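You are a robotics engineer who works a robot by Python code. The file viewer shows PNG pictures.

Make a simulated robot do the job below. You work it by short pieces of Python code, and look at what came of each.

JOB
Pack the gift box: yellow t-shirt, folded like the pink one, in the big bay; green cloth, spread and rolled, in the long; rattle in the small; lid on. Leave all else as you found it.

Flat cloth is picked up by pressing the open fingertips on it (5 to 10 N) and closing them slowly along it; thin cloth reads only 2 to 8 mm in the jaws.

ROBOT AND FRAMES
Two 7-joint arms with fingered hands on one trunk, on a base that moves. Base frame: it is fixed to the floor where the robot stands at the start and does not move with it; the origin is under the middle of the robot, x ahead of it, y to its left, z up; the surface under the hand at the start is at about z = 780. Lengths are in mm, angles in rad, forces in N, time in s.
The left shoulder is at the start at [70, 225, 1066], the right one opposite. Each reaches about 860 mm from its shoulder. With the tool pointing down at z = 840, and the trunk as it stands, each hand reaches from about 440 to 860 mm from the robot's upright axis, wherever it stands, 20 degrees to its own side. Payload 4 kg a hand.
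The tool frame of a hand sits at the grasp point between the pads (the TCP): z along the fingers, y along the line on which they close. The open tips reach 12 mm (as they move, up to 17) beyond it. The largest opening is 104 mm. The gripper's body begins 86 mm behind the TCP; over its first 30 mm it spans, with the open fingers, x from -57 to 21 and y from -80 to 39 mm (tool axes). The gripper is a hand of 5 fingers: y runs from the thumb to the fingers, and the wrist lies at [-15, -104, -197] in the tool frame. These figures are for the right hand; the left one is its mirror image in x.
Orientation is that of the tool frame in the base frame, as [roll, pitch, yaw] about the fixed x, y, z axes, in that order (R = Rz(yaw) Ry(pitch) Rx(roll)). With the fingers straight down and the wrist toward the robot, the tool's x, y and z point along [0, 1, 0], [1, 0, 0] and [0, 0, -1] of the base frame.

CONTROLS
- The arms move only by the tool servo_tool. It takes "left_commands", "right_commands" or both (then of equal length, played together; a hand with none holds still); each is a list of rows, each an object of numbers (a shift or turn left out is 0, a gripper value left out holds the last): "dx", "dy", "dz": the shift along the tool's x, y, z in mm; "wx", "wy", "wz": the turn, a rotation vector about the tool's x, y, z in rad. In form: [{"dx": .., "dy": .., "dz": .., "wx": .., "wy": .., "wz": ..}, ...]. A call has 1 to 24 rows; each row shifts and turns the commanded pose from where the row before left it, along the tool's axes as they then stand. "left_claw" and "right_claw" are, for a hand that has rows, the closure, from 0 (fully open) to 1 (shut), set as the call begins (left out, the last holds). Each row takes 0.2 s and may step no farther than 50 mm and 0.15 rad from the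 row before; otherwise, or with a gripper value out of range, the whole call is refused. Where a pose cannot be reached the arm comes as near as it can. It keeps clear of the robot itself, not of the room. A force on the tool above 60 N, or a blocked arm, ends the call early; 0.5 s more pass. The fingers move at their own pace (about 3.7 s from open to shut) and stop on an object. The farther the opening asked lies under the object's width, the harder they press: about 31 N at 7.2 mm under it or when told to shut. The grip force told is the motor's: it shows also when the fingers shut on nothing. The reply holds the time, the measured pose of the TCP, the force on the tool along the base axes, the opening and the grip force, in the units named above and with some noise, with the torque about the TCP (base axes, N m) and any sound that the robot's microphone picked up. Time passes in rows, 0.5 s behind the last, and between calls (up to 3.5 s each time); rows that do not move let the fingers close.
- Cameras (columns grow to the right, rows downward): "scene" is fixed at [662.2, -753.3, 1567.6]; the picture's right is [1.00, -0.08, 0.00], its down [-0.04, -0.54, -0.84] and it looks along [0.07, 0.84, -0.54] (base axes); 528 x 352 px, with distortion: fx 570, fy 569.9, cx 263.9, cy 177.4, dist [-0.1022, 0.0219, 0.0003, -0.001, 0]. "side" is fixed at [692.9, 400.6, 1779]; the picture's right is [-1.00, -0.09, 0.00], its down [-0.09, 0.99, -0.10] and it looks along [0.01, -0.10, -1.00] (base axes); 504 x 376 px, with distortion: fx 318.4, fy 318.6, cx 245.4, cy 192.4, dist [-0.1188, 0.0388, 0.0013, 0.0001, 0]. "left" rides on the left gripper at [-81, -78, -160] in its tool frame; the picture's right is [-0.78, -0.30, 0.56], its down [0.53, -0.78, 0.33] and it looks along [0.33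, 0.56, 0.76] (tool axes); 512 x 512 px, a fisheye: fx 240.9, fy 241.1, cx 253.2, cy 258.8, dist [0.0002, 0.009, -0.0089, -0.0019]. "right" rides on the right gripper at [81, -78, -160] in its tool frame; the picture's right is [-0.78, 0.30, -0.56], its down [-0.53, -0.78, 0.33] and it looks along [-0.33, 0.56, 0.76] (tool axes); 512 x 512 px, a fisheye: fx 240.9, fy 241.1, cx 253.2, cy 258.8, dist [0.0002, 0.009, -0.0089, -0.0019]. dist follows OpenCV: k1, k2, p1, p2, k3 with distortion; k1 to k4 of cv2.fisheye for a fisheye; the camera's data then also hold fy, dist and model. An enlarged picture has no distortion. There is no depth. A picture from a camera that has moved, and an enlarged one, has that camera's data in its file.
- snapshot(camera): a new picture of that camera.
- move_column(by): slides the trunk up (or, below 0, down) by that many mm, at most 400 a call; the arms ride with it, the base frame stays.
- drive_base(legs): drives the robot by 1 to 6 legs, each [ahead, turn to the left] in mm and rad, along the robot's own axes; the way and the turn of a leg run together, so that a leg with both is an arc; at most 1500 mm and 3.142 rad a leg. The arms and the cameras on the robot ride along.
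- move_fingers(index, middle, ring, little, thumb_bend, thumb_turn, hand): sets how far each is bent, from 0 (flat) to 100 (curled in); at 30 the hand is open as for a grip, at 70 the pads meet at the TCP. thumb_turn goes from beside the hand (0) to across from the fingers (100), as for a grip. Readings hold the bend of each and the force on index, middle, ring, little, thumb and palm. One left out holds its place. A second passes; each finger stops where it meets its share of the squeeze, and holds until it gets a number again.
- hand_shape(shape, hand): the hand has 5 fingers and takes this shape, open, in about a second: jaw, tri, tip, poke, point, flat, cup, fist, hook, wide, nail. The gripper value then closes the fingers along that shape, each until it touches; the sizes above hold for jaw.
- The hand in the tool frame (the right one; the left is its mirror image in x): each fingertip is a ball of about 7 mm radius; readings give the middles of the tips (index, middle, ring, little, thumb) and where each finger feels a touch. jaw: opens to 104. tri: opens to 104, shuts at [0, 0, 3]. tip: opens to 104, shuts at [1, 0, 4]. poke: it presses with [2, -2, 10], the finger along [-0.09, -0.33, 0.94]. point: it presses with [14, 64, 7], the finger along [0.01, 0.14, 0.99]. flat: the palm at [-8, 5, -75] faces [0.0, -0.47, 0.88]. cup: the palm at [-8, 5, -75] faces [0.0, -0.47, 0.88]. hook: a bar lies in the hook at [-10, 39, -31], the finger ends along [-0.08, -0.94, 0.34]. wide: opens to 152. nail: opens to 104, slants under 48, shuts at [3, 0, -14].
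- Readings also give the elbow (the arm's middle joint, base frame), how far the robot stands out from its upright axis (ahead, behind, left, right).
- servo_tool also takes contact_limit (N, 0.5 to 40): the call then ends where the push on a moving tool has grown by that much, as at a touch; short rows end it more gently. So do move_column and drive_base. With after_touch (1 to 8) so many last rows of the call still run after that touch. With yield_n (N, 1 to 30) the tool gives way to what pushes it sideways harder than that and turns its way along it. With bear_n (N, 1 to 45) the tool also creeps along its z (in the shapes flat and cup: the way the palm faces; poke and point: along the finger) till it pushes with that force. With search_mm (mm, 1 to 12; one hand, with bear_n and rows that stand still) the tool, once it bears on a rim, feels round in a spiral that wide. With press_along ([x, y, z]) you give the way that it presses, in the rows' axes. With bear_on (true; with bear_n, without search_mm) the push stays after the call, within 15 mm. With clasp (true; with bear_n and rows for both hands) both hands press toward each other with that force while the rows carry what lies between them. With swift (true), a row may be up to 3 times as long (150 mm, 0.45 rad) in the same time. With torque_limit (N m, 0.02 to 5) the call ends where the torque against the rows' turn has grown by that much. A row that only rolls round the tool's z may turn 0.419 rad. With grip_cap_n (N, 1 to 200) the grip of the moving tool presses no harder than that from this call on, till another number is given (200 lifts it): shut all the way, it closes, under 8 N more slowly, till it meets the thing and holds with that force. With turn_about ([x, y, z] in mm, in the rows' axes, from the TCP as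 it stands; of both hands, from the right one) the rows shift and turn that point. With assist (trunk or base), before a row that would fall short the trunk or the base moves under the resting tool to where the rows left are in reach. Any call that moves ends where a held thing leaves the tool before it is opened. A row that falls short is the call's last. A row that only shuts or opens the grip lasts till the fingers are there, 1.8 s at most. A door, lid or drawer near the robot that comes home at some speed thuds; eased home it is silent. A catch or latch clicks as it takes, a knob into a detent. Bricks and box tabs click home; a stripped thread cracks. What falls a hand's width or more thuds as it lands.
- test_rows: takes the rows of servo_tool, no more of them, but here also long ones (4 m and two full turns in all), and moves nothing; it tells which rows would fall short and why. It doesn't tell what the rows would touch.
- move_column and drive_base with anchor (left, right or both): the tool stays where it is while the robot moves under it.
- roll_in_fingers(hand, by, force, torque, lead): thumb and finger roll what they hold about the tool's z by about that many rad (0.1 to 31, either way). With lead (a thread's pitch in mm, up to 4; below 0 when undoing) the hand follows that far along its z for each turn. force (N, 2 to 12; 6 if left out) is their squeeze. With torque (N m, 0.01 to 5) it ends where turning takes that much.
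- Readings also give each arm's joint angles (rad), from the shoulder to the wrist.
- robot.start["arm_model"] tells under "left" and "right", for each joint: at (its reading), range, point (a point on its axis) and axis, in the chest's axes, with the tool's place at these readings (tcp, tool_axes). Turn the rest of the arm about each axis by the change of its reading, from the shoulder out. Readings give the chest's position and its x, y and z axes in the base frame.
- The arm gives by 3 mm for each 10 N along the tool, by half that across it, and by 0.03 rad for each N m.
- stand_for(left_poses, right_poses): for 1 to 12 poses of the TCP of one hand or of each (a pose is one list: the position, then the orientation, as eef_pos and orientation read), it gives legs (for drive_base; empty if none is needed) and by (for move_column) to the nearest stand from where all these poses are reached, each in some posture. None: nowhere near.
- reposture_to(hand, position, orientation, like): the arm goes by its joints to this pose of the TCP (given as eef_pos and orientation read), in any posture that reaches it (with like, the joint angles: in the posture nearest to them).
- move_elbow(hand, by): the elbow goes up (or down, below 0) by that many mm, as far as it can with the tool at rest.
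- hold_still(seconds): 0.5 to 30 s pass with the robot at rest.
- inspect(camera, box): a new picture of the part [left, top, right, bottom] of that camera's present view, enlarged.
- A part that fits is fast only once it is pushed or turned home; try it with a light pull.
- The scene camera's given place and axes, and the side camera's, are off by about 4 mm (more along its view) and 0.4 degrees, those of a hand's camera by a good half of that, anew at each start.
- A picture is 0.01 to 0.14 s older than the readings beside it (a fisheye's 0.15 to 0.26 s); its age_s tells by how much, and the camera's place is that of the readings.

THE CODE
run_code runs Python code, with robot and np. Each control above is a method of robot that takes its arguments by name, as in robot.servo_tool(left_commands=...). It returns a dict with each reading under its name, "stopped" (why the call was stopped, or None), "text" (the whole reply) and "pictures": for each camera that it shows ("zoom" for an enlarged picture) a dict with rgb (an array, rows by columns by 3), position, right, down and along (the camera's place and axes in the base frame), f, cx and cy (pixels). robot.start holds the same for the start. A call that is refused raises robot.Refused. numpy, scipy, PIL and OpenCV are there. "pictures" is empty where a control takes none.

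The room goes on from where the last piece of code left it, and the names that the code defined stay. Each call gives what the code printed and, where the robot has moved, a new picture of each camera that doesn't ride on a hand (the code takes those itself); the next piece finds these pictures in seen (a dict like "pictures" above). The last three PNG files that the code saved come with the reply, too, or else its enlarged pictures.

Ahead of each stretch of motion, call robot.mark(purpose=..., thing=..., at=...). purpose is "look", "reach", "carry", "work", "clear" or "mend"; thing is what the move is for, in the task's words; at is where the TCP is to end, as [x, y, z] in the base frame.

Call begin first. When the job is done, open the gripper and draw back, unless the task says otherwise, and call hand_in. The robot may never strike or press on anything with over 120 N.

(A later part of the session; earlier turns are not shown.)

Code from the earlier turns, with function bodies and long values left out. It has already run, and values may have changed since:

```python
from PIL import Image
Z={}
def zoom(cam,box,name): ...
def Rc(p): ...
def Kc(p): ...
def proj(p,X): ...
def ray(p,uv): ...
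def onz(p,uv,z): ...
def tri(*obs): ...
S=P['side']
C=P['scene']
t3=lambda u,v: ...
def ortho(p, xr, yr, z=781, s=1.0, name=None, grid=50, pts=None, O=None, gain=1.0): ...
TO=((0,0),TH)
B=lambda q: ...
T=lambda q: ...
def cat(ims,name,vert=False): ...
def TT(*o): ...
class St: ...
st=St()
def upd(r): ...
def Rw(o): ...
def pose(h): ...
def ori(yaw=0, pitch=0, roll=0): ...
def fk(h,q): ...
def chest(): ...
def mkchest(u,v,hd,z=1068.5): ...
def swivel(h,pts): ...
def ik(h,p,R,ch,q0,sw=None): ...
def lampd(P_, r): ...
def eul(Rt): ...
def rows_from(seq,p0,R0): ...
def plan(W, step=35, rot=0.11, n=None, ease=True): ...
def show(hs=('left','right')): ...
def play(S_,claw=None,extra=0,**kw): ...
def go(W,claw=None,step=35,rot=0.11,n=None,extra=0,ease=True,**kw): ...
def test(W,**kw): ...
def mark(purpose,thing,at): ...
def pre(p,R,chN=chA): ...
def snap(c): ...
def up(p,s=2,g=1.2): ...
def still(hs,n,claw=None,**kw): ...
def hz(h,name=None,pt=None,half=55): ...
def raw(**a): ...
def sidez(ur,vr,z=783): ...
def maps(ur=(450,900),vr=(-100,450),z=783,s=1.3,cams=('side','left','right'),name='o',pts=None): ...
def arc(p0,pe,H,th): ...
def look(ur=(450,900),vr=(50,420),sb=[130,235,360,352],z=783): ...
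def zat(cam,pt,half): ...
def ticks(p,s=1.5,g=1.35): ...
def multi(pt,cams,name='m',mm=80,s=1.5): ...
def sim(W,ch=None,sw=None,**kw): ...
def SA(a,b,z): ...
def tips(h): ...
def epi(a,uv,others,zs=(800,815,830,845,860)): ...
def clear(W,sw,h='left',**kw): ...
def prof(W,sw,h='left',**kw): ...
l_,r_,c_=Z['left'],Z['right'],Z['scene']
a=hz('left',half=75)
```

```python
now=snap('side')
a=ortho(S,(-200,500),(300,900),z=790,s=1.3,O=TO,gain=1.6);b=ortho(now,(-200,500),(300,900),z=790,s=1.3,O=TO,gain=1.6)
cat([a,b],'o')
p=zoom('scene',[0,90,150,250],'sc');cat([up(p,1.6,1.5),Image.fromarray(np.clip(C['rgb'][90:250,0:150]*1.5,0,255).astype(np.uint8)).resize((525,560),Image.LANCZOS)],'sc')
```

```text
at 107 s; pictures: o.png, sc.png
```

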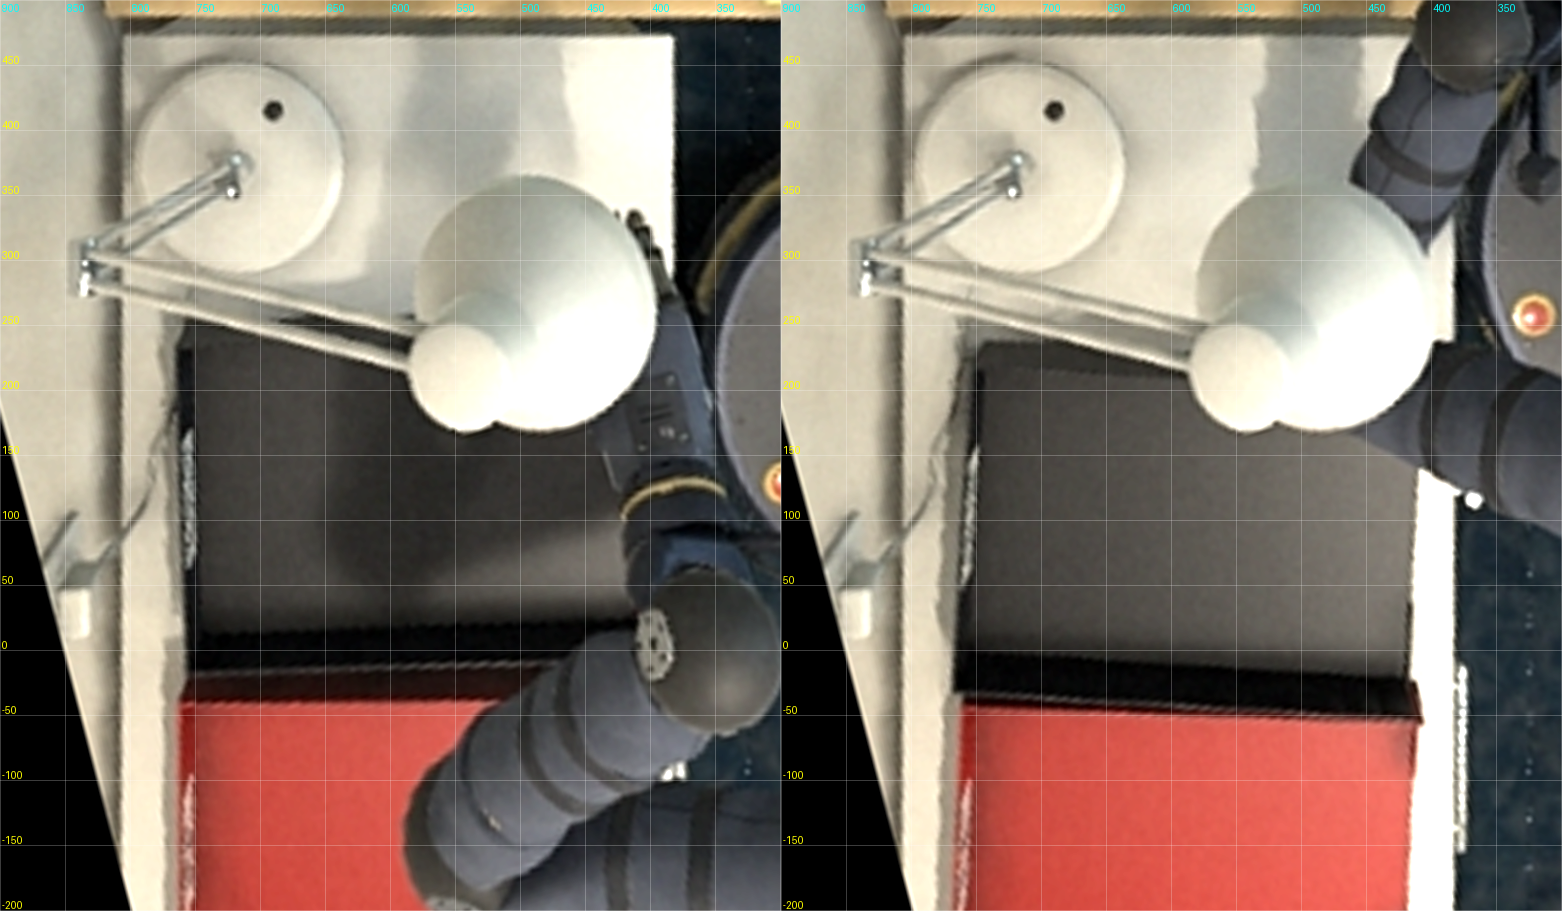

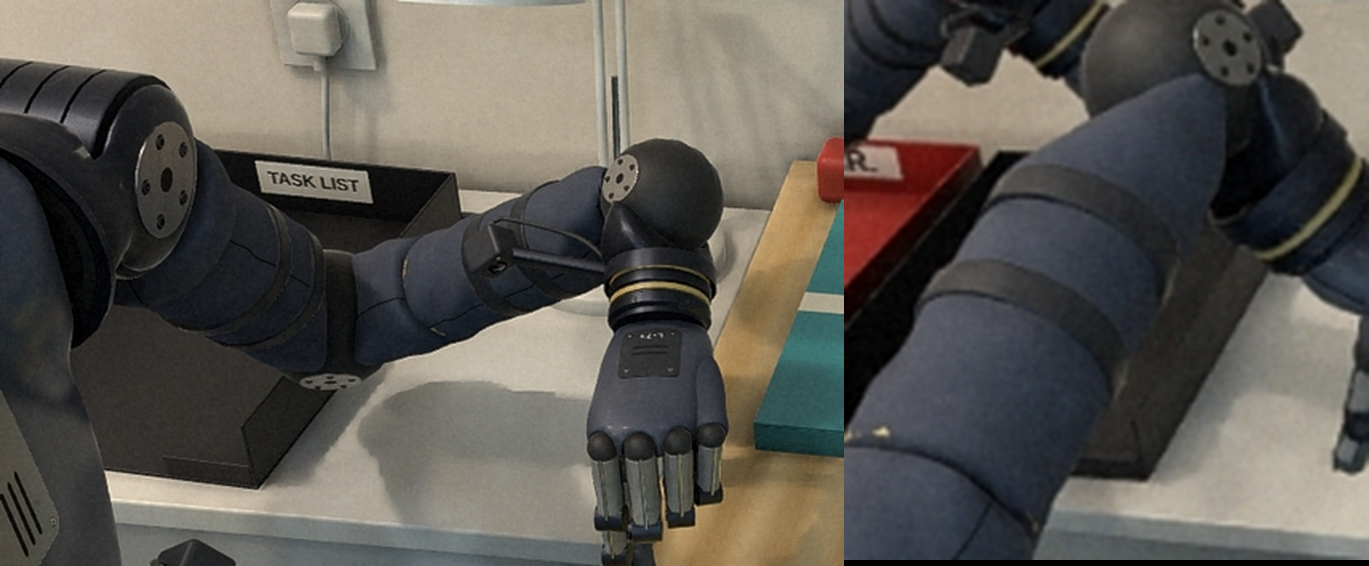

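```python
mark('mend','yellow t-shirt',pose('left')[0])
r=upd(robot.move_elbow(hand='left',by=35));show(['left']);print([l for l in r['text'].split('\n') if 'lean' in l])
multi((525,160,830),['left','right'],'m',mm=75);multi((525,160,830),['scene','side'],'m2',mm=85)
```

```text
left p [514.3 232.4 836. ] y [0.17, -0.91, 0.37] z [0.06, -0.37, -0.93] F [0.2 1.2 0.5] w 0.0 g 9.4 ff [0.1, 0.0, 0.1, 0.0, 0.1, 0.0] 
    elbow [228.  503.8 864. ] sw 55 q [-0.1, 0.91, 0.18, 2.2, 1.85, -1.33, -0.89] lamp 63
t 107.9 stopped None chest [ 158.8   16.7 1068.7] hd -0.0
[]
at 108 s; pictures: scene, side, m.png, m2.png
```

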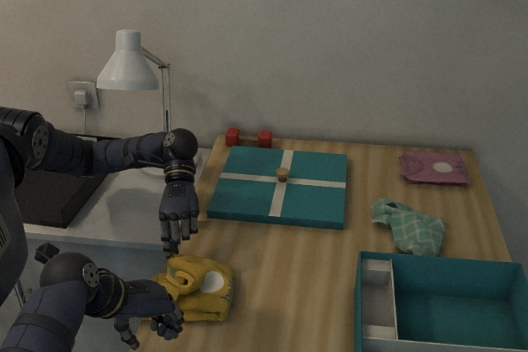

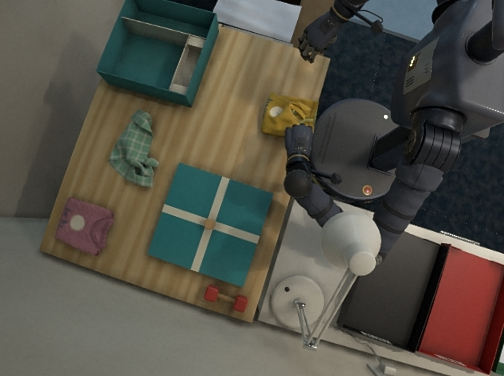

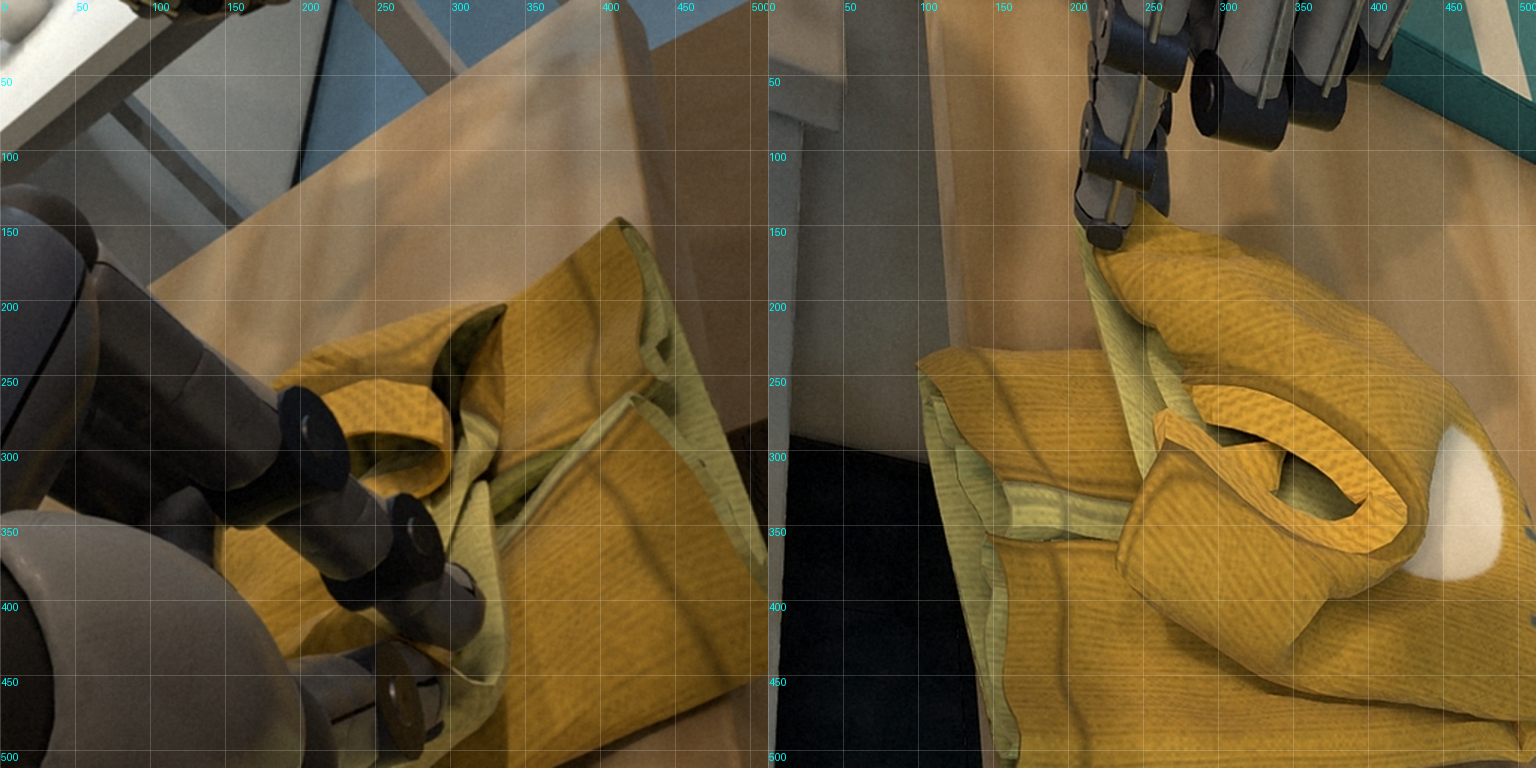

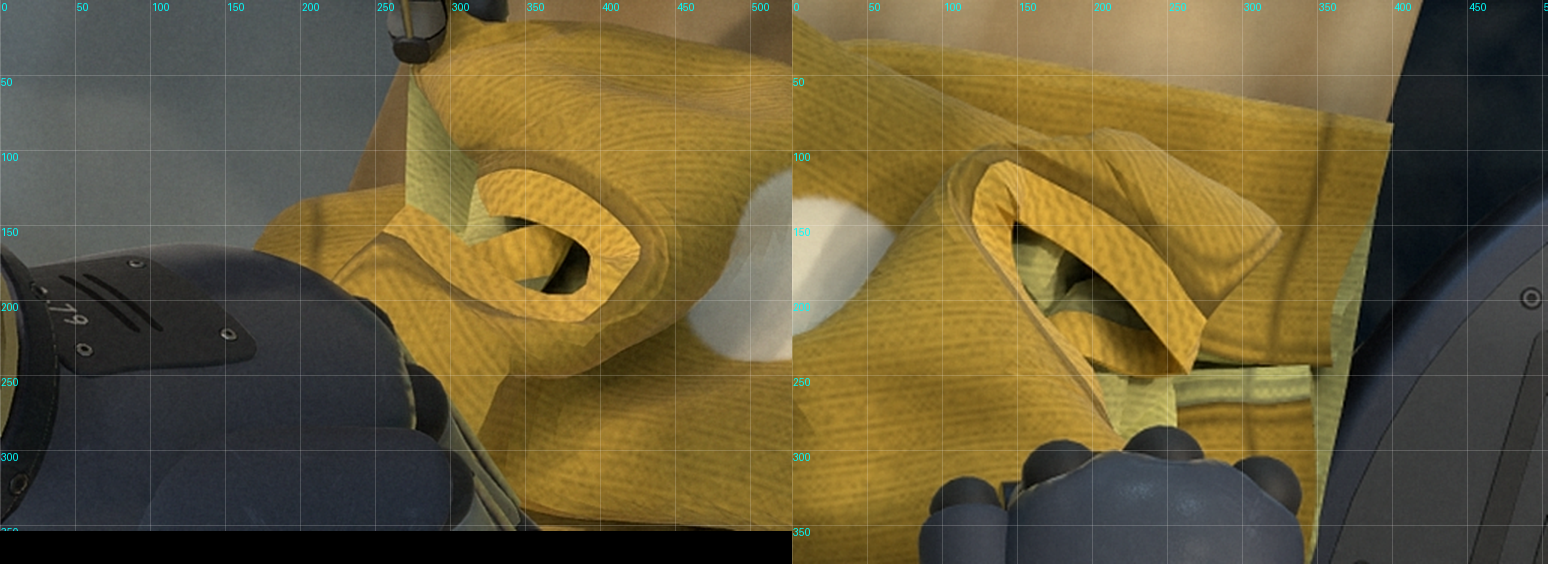

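```python
l_,r_,c_,s_=Z['left'],Z['right'],Z['scene'],Z['side']
print('R fold corner',TT((l_,(337,203)),(r_,(232,380)),(s_,(325,154))))
print('R collar tip',TT((l_,(298,292)),(r_,(262,274)),(s_,(263,249)),(c_,(272,137))))
print('R collar base',TT((l_,(289,262)),(r_,(256,298)),(s_,(275,211))))
print('neck bottom',TT((r_,(425,340)),(s_,(135,110)),(c_,(426,168))))
print('hem R',TT((l_,(412,145)),(s_,(400,82))))
print('hem mid',TT((l_,(421,263)),(r_,(161,320)),(s_,(345,244))))
print('crease R',TT((r_,(342,445)),(s_,(205,86))))
maps((430,730),(30,300),s=2.2,cams=('side','right'),z=787)
```

```text
R fold corner (array([502., 135., 816.]), array([2.1, 1.6, 2.1]))
R collar tip (array([515., 179., 825.]), array([3.1, 2.6, 1.6, 5.8]))
R collar base (array([513., 165., 826.]), array([2.4, 2.5, 0.8]))
neck bottom (array([573., 154., 841.]), array([3.9, 3.7, 6.5]))
hem R (array([482.,  98., 801.]), array([0.2, 0.2]))
hem mid (array([484., 162., 804.]), array([0.9, 1.2, 1.7]))
crease R (array([547., 121., 804.]), array([1., 1.]))
at 108 s; pictures: o.png
```

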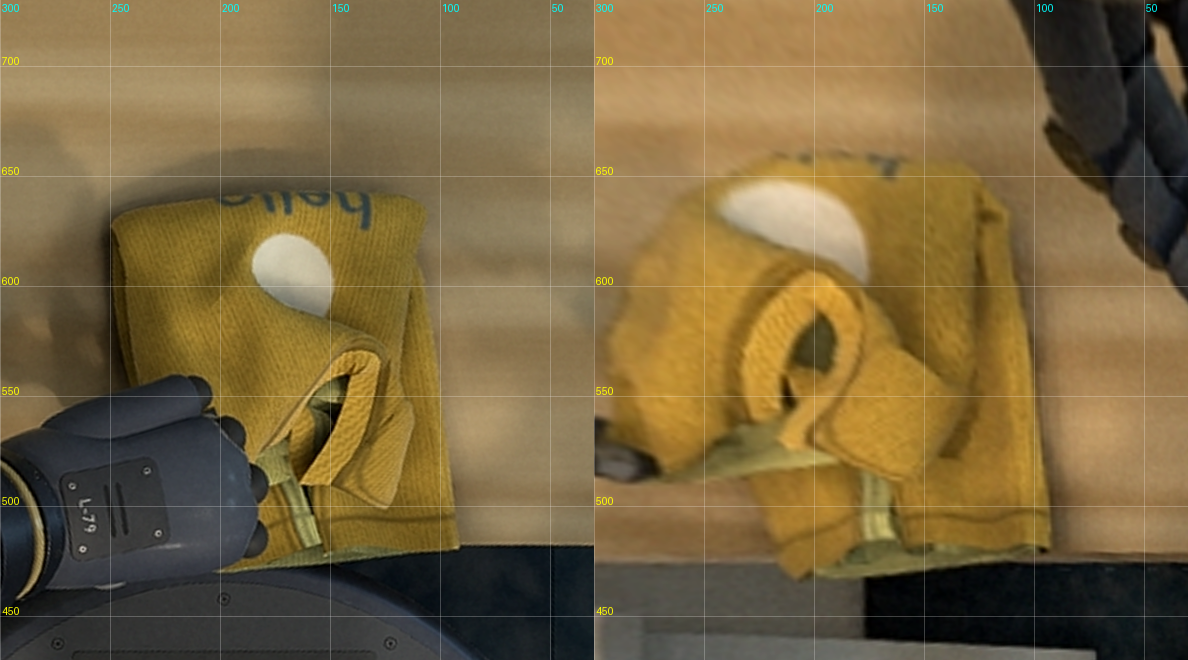

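```python
mark('mend','yellow t-shirt',(512,141,817))
upd(robot.hand_shape(shape='tip',hand='right'))
go({'right':[((520,100,868),ori(72,10)),((512,138,846),ori(80,15)),((512,141,817),ori(80,15))]},claw={'right':0.75},step=22);show(['right']);print(st.r['right_fingertips'])
a=hz('right',half=75)
still(['right'],6,claw={'right':1},grip_cap_n=10);show(['right']);print(st.r['right_fingertips'])
cat([a,hz('right',half=75)],'h');multi((515,150,820),['left'],'m',mm=75)
```

```text
| right joints allow a turn about the tool's z of: [1.396, -0.349]
right p [512.3 140.7 815.9] y [0.17, 0.95, 0.26] z [0.04, 0.26, -0.97] F [1.3 0.6 2.1] w 27.5 g 0.1 ff [0.0, 0.0, 0.1, 0.0, 0.1, 0.1] 
    elbow [ 525.6 -321.5  973. ] sw 81 q [1.27, 0.41, -1.59, 2.12, 0.9, -0.75, 0.48] lamp 417
t 111.6 stopped None chest [ 158.9   16.7 1067.6] hd -0.0
[[-0.4, 20.5, 4.1], [-8.9, -3.7, -47.1], [-25.2, -7.1, -54.4], [-37.1, -7.5, -62.5], [-0.3, -20.4, 3.0]]
right p [512.2 141.1 816.2] y [0.17, 0.95, 0.26] z [0.04, 0.26, -0.97] F [1.3 0.7 2.2] w 0.0 g 10.0 ff [0.0, 0.0, 0.0, 0.1, 0.0, 0.0] 
    elbow [ 525.4 -320.6  973. ] sw 81 q [1.27, 0.41, -1.59, 2.12, 0.9, -0.75, 0.48] lamp 417
t 115.1 stopped None chest [ 158.8   16.7 1067.5] hd -0.0
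[[4.4, 5.0, 4.7], [-8.8, -2.7, -58.4], [-24.8, -4.8, -65.3], [-37.2, -6.2, -71.0], [0.7, -8.9, 3.9]]
at 115 s; pictures: scene, side, h.png, m.png
```

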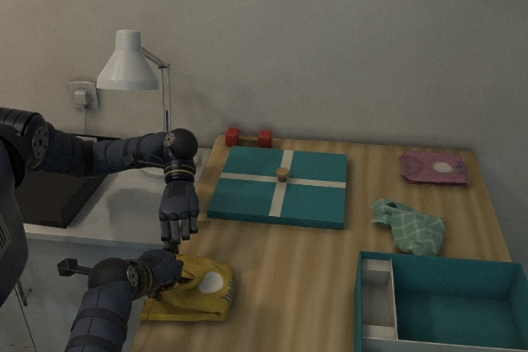

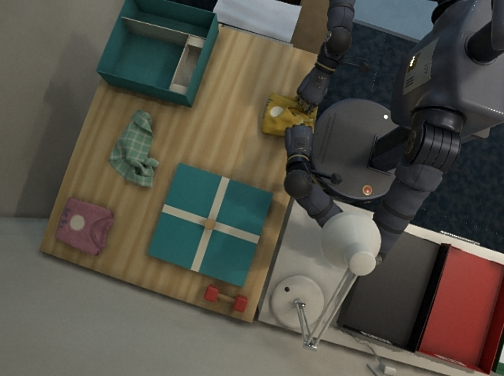

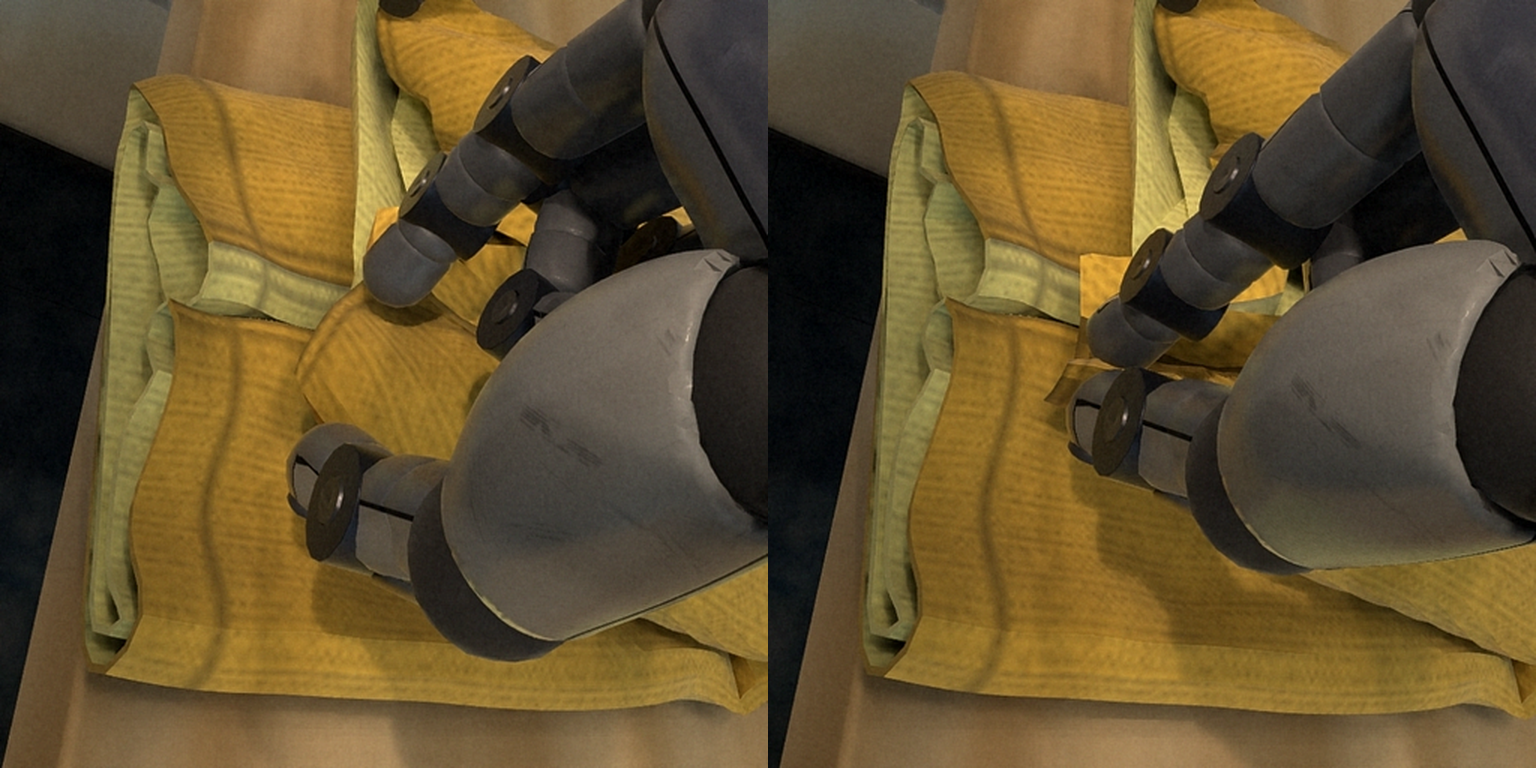

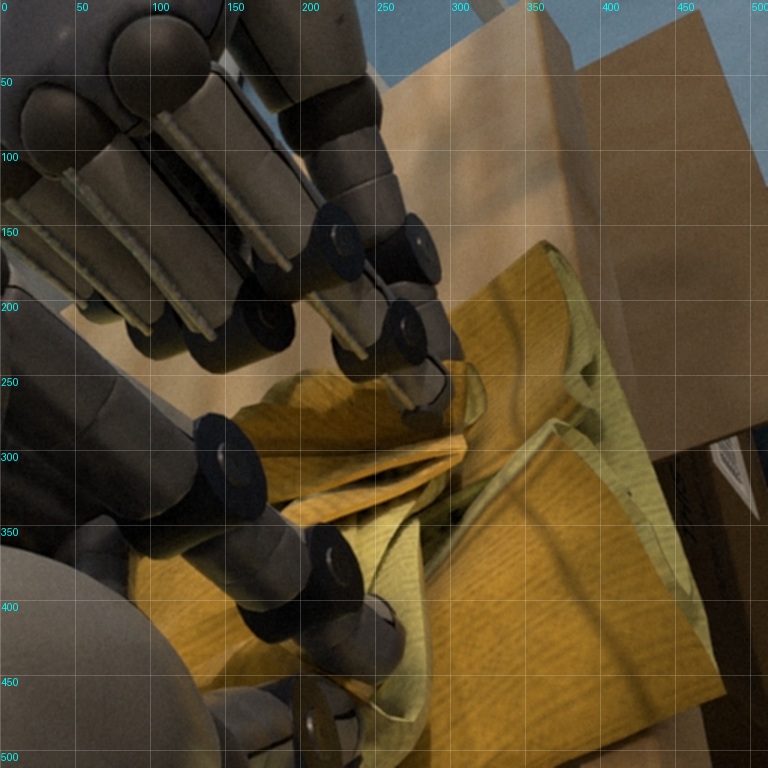

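```python
mark('mend','yellow t-shirt',(497,88,820))
W={'left':[((510,234,835),ori(-80,19)),((505,234,826),ori(-80,15))],'right':[((505,116,826),ori(82,18)),((497,86,820),ori(84,22))]}
sim(W)
go(W,step=8);show()
maps((430,730),(30,300),s=2.2,cams=('side',),z=800);multi((540,160,815),['left','right'],'m',mm=110);multi((550,160,815),['scene'],'m2',mm=120)
```

```text
left maxerr 0.0 sw 56..58 lamp min 54 elbow zmin 871 q [-0.08, 0.96, 0.14, 2.26, 1.77, -1.34, -0.81]
right maxerr 0.0 sw 82..84 lamp min 363 elbow zmin 981 q [1.27, 0.66, -1.63, 2.26, 0.97, -0.52, 0.3]
  | left joints allow a turn about the tool's z of: [2.967, -0.698]
  | right joints allow a turn about the tool's z of: [1.571, -0.175]
left p [505.2 233.4 826.9] y [0.17, -0.95, 0.26] z [0.05, -0.25, -0.97] F [1.4 0.7 1.8] w 0.0 g 9.4 ff [0.1, 0.0, 0.0, 0.0, 0.0, 0.0] 
    elbow [231.2 512.7 878. ] sw 58 q [-0.09, 0.96, 0.14, 2.26, 1.76, -1.34, -0.83] lamp 55
right p [497.3  85.8 820.3] y [0.09, 0.92, 0.37] z [0.04, 0.37, -0.93] F [0.9 0.7 1.5] w 0.0 g 9.7 ff [0.1, 0.0, 0.0, 0.1, 0.1, 0.1] 
    elbow [ 488.9 -394.7  983. ] sw 85 q [1.26, 0.66, -1.64, 2.26, 0.96, -0.52, 0.3] lamp 488
t 117.2 stopped None chest [ 158.8   16.5 1069.7] hd -0.0
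at 117 s; pictures: scene, side, o.png, m.png, m2.png
```

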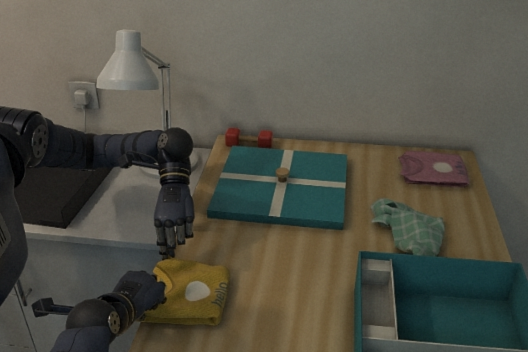

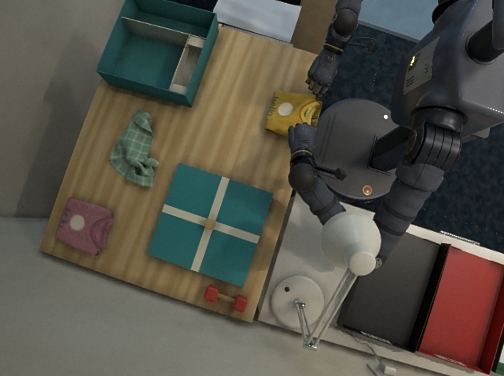

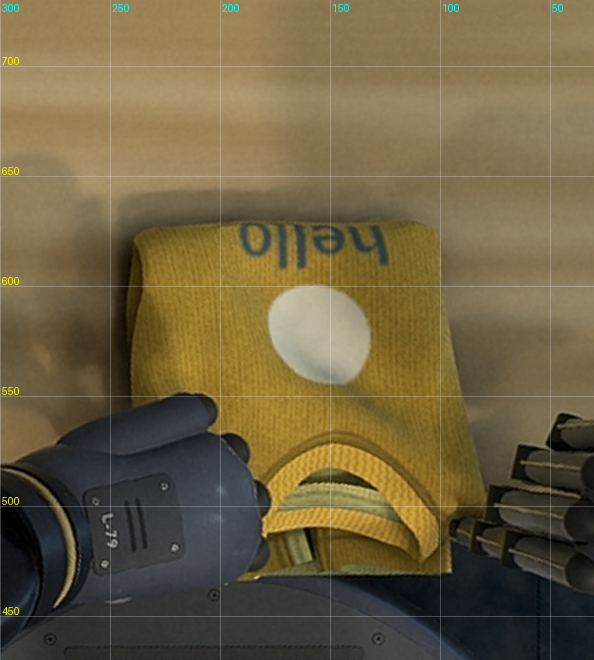

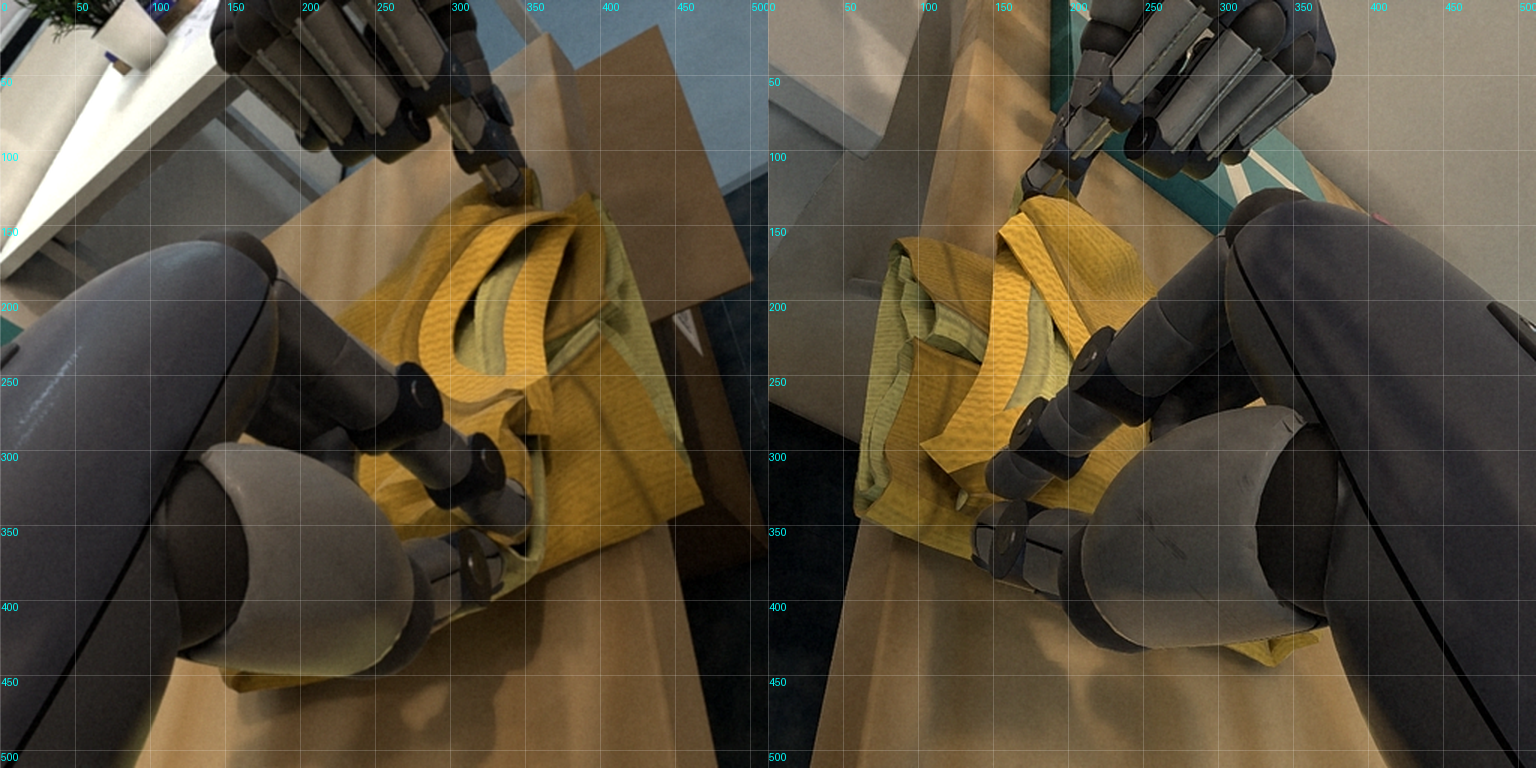

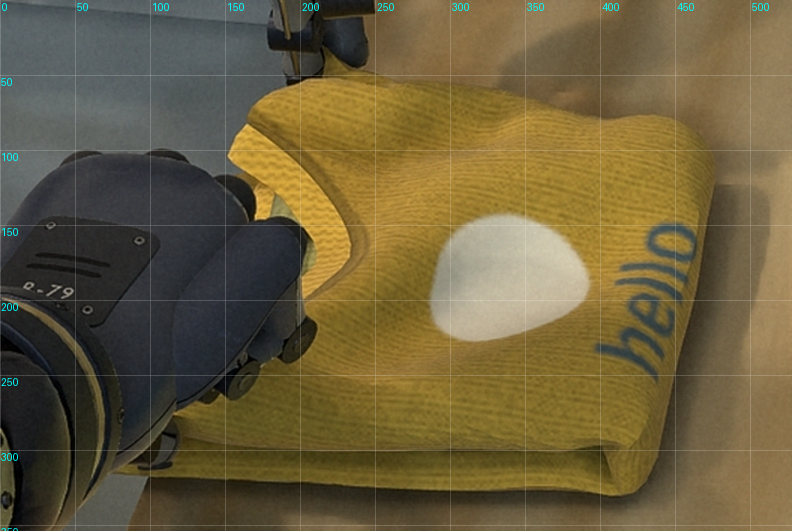

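```python
mark('work','yellow t-shirt',(497,226,811))
go({'left':[((496,226,811),ori(-80,10))],'right':[((495,94,810),ori(84,20))]},step=7)
mark('clear','yellow t-shirt',(520,60,870))
go({'left':[((496,227,812),ori(-80,10))],'right':[((495,93,812),ori(84,20))]},n=3,claw={'left':0.82,'right':0.82})
W={'left':[((500,234,835),ori(-78,8)),((560,222,872),ori(-50,0))],'right':[((497,80,835),ori(82,18)),((530,10,872),ori(62,5))]}
print(clear(W,58),clear(W,50));sim(W)
go({h:w[:1] for h,w in W.items()},step=12);show()
maps((430,730),(30,300),s=2.2,cams=('side',),z=800);multi((540,160,805),['left','right'],'m',mm=110);multi((550,160,805),['scene'],'m2',mm=120)
```

```text
| left joints allow a turn about the tool's z of: [3.142, -0.524]
  | right joints allow a turn about the tool's z of: [1.571, -0.175]
  | left joints allow a turn about the tool's z of: [3.142, -0.524]
  | right joints allow a turn about the tool's z of: [1.571, -0.175]
17.532079849697567 32.4009321684037
left maxerr 0.0 sw 55..60 lamp min 15 elbow zmin 896 q [0.46, 0.97, -0.24, 2.35, 1.32, -1.5, 0.05]
right maxerr 0.0 sw 84..87 lamp min 383 elbow zmin 995 q [1.49, 0.73, -1.52, 2.37, 1.1, -1.0, 0.67]
  | left joints allow a turn about the tool's z of: [3.142, -0.524]
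  | right joints allow a turn about the tool's z of: [1.396, -0.175]
left p [500.  234.  834.4] y [0.2, -0.97, 0.14] z [0.03, -0.14, -0.99] F [-1.2  1.1  0.1] w 21.0 g 0.1 ff [0.0, 0.0, 0.1, 0.1, 0.1, 0.0] 
    elbow [246.2 524.  897. ] sw 60 q [-0.01, 1.02, 0.08, 2.32, 1.69, -1.35, -0.67] lamp 38
right p [497.   79.9 834.5] y [0.13, 0.94, 0.31] z [0.04, 0.31, -0.95] F [ 0.1  0.2 -0.3] w 21.9 g 0.2 ff [0.1, 0.0, 0.1, 0.1, 0.0, 0.0] 
    elbow [ 494.3 -391.5  995. ] sw 84 q [1.31, 0.65, -1.61, 2.29, 0.99, -0.63, 0.36] lamp 480
t 120.8 stopped None chest [ 158.7   16.5 1069.7] hd -0.0
at 121 s; pictures: scene, side, o.png, m.png, m2.png
```

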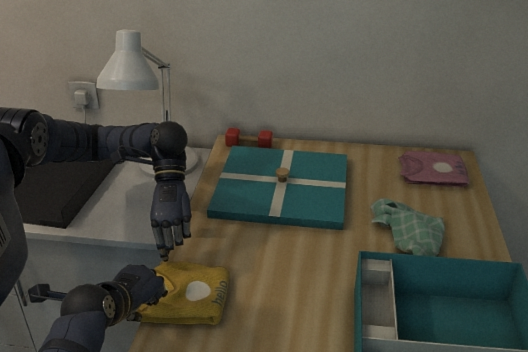

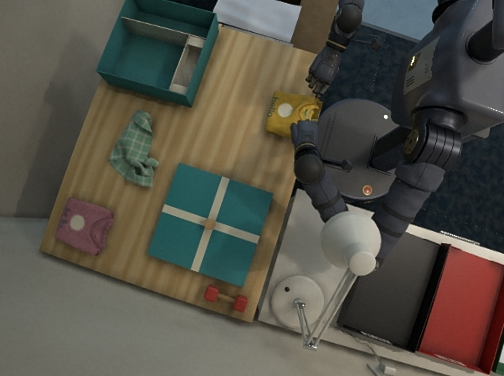

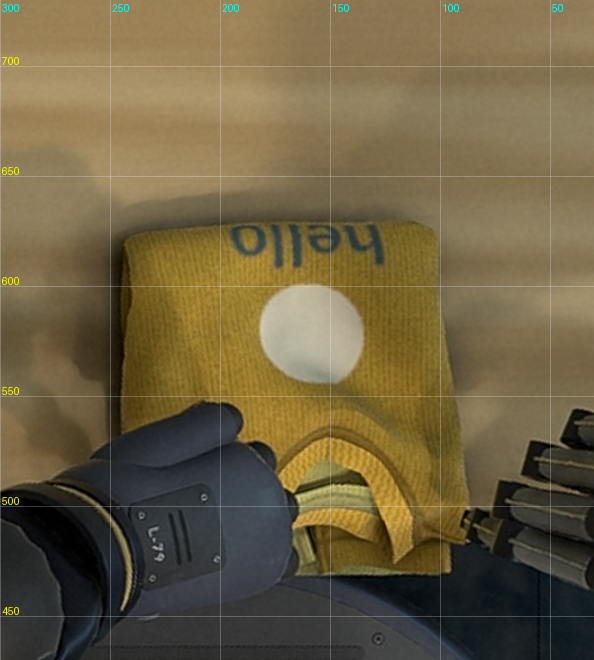

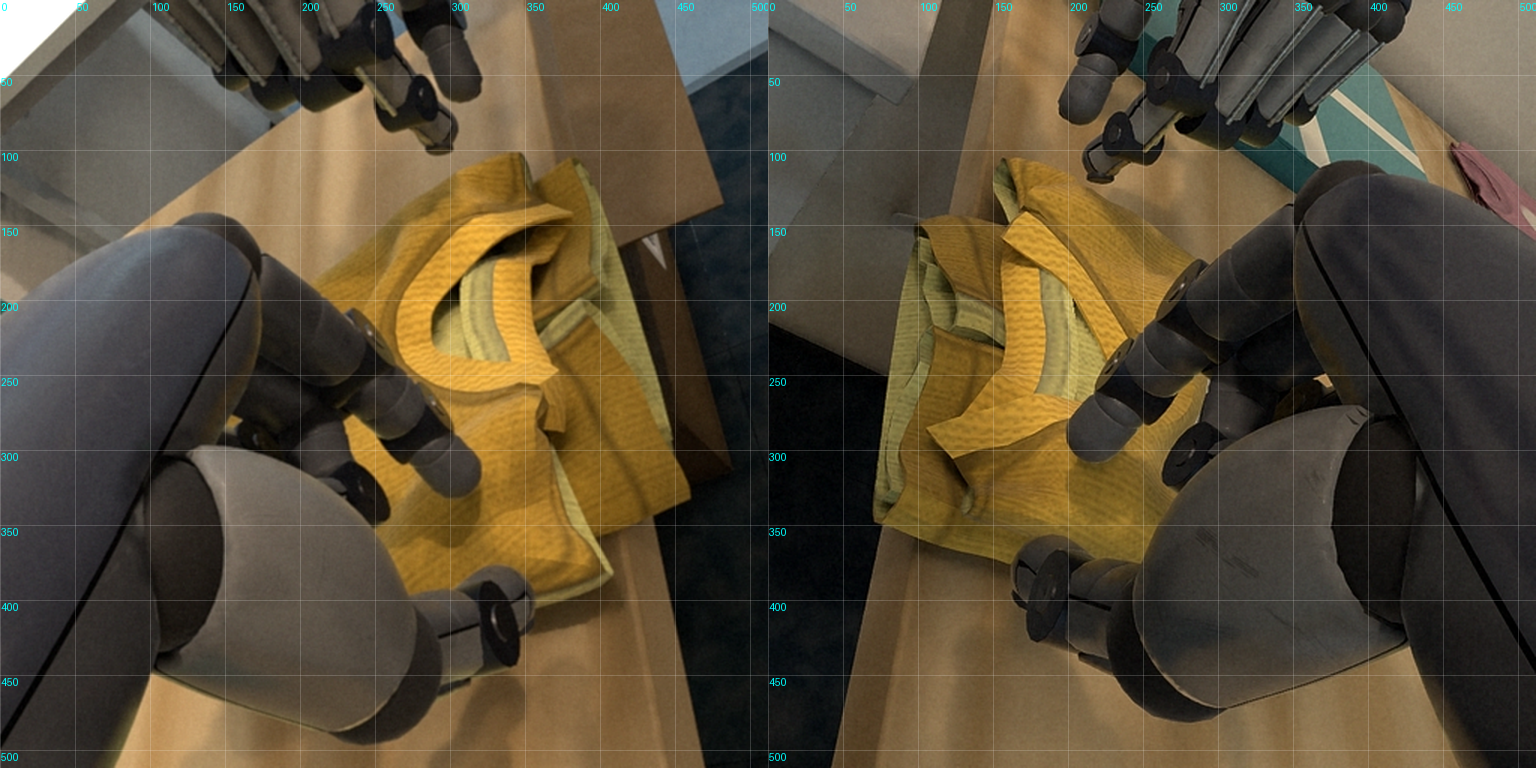

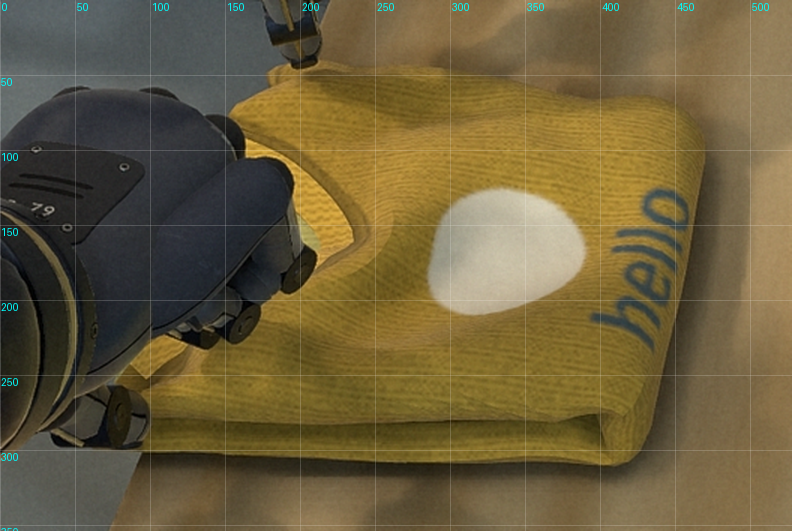

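```python
c_=Z['scene'];s_=Z['mside']
pc=proj(s_,B((579,158,800)))[0]
print('print centre',TT((s_,pc),(c_,(336,168))))
pc=proj(s_,B((619,156,800)))[0];print('text',TT((s_,pc),(c_,(432,178))))
def trayd(P_,r=52):
    best=1e9
    for a,b in zip(P_[:-1],P_[1:]):
        for t in np.linspace(0,1,15):
            x=a+(b-a)*t
            d1=np.linalg.norm([max(x[0]-245,0),max(405-x[1],0),max(x[2]-783,0)])
            d2=np.linalg.norm([max(x[0]-465,0),max(345-x[1],0),max(x[2]-733,0)])
            d3=np.linalg.norm([max(480-x[0],0),max(-80-x[1],0),max(x[2]-783,0)])
            best=min(best,d1-r,d2-r,d3-r)
    return best
def clear(W,sws,h='left',ch=None,**kw):
    S_=plan(W,**kw);res=[]
    for sw in sws:
        q=np.array(st.r[h+'_joint angles']);o=[]
        for p,R in S_[h]:
            q,e,pts,s=ik(h,p,R,ch or chest(),q,sw);o.append((lampd(np.vstack([pts[[1,3,5]],p]),55),trayd(pts[[1,3,5]]),-e))
        res.append((sw,*np.array(o).min(0).round(0).tolist()))
    print('sw,lamp,low,-err',res,'q',np.round(q,2).tolist());return res
for W in [{'left':[((520,205,846),ori(-68,4)),((575,170,856),ori(-35,0)),((610,172,858),ori(3,0))]},
          {'left':[((515,200,846),ori(-60,8)),((570,165,856),ori(-25,6)),((610,172,858),ori(3,0))]}]:
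    clear(W,[45,52,60,66])
```

```text
print centre (array([580., 163., 812.]), array([1.3, 1.3]))
text (array([622., 161., 812.]), array([3.7, 3.7]))
sw,lamp,low,-err [(45, 57.0, 12.0, -0.0), (52, 48.0, 35.0, -0.0), (60, 35.0, 66.0, -0.0), (66, 24.0, 92.0, -0.0)] q [1.0, 0.79, -0.98, 2.35, 0.72, -1.81, 1.25]
sw,lamp,low,-err [(45, 55.0, 5.0, -3.0), (52, 47.0, 30.0, -3.0), (60, 36.0, 62.0, -3.0), (66, 26.0, 88.0, -3.0)] q [1.0, 0.79, -0.98, 2.35, 0.72, -1.81, 1.25]
at 121 s; pictures: none, as the robot has not moved
```

```python
mark('reach','yellow t-shirt',(611,169,797))
W={'left':[((520,205,840),ori(-68,4)),((575,172,848),ori(-35,0)),((611,169,850),ori(2,-2))],
   'right':[((505,55,850),ori(78,14)),((530,-10,875),ori(55,5)),((545,-45,880),ori(35,0))]}
go(W);upd(robot.hand_shape(shape='jaw',hand='left'));show()
maps((430,730),(30,300),s=2.2,cams=('side','left'),z=805);multi((580,160,805),['scene'],'m2',mm=130)
```

```text
| left joints allow a turn about the tool's z of: [4.189, -1.571]
  | right joints allow a turn about the tool's z of: [1.745, -4.014]
left p [611.2 169.2 850.4] y [1.0, 0.03, -0.04] z [-0.04, -0.0, -1.0] F [-1.3 -0.6  0.5] w 97.3 g 0.1 ff [0.0, 0.1, 0.0, 0.1, 0.0, 0.0] 
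    elbow [430.9 438.3 894. ] sw 55 q [0.81, 0.68, -0.79, 2.32, 0.64, -1.9, 1.09] lamp 71
right p [545.5 -44.6 880.9] y [0.82, 0.58, 0.0] z [0.0, 0.0, -1.0] F [-0.6  1.6  1.3] w 21.9 g 0.0 ff [0.0, 0.1, 0.0, 0.0, 0.0, 0.0] 
    elbow [ 476.3 -427.  1057. ] sw 87 q [1.53, 0.78, -1.49, 2.44, 1.02, -1.31, 1.1] lamp 505
t 125.2 stopped None chest [ 158.9   16.6 1069. ] hd -0.0
at 125 s; pictures: scene, side, o.png, m2.png
```

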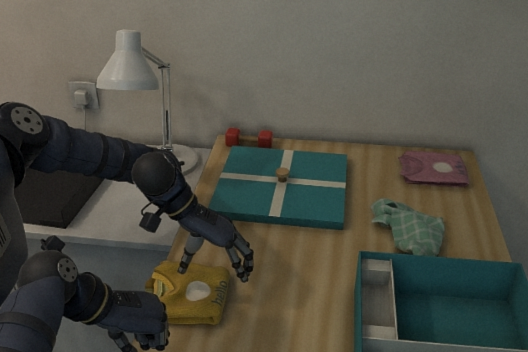

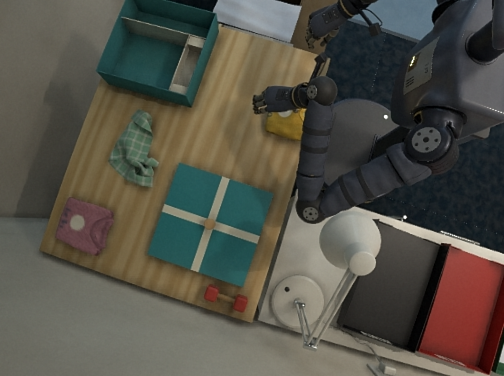

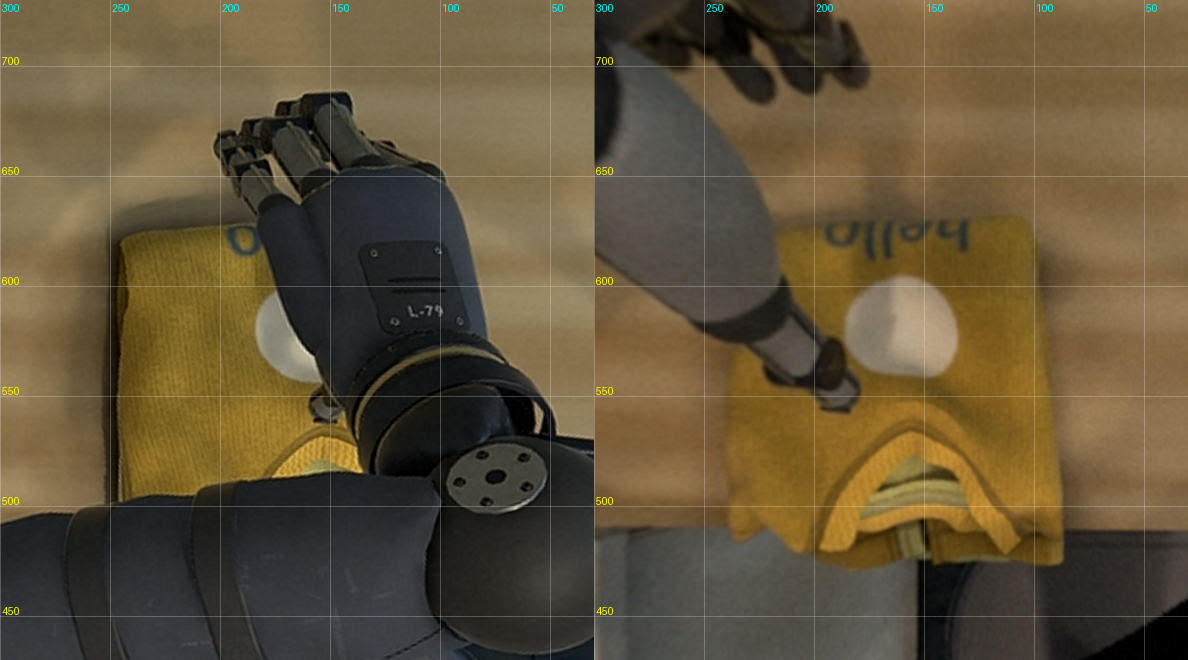

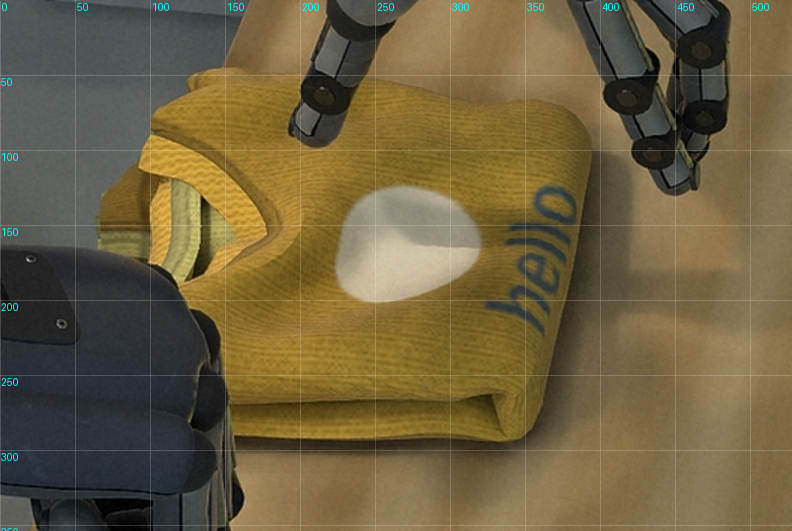

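```python
go({'left':[((612,166,830),ori(2,-7)),((612,166,801),ori(2,-7))]},claw={'left':0.55},n=10)
still(['left'],4,bear_n=4);show(['left']);print(st.r['left_fingertips'])
multi((590,160,800),['left','scene'],'m0',mm=110)
mark('work','yellow t-shirt',(596,166,797))
raw(left_commands=[{'dy':-2.2}]*7+[{'dy':0.}]*5,left_claw=1,bear_n=4,grip_cap_n=18);show(['left']);print(st.r['left_fingertips'])
multi((580,160,800),['left','scene'],'m',mm=110)
```

```text
| left joints allow a turn about the tool's z of: [4.189, -1.571]
left p [612.  166.2 798.4] y [0.99, 0.04, -0.12] z [-0.12, -0.0, -0.99] F [-0.9  0.   2.2] w 46.9 g 0.1 ff [0.0, 0.0, 0.1, 0.0, 0.0, 0.0] 
    elbow [425.1 451.4 902. ] sw 62 q [0.83, 0.74, -0.96, 2.24, 0.66, -1.75, 1.16] lamp 62
t 129.2 stopped None chest [ 158.7   16.6 1069. ] hd -0.0
[[-6.0, 29.7, 3.3], [10.9, 30.0, 3.9], [26.7, 31.1, -0.4], [41.8, 33.1, -11.7], [0.1, -30.4, 3.8]]
left p [596.2 165.2 799.7] y [0.99, 0.04, -0.12] z [-0.12, -0.0, -0.99] F [ 1.4 -0.1  3.8] w 0.0 g 18.0 ff [0.0, 0.0, 0.0, 0.0, 0.1, 0.0] 
    elbow [420.5 453.5 901. ] sw 62 q [0.82, 0.75, -0.96, 2.3, 0.66, -1.78, 1.19] lamp 62
t 131.9 stopped None chest [ 158.5   16.3 1069. ] hd -0.0
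[[-4.4, 5.3, 4.9], [12.6, 1.5, 4.2], [28.1, 0.0, 1.0], [42.8, 1.5, -13.2], [1.4, -13.5, 3.7]]
at 133 s; pictures: scene, side, m0.png, m.png
```

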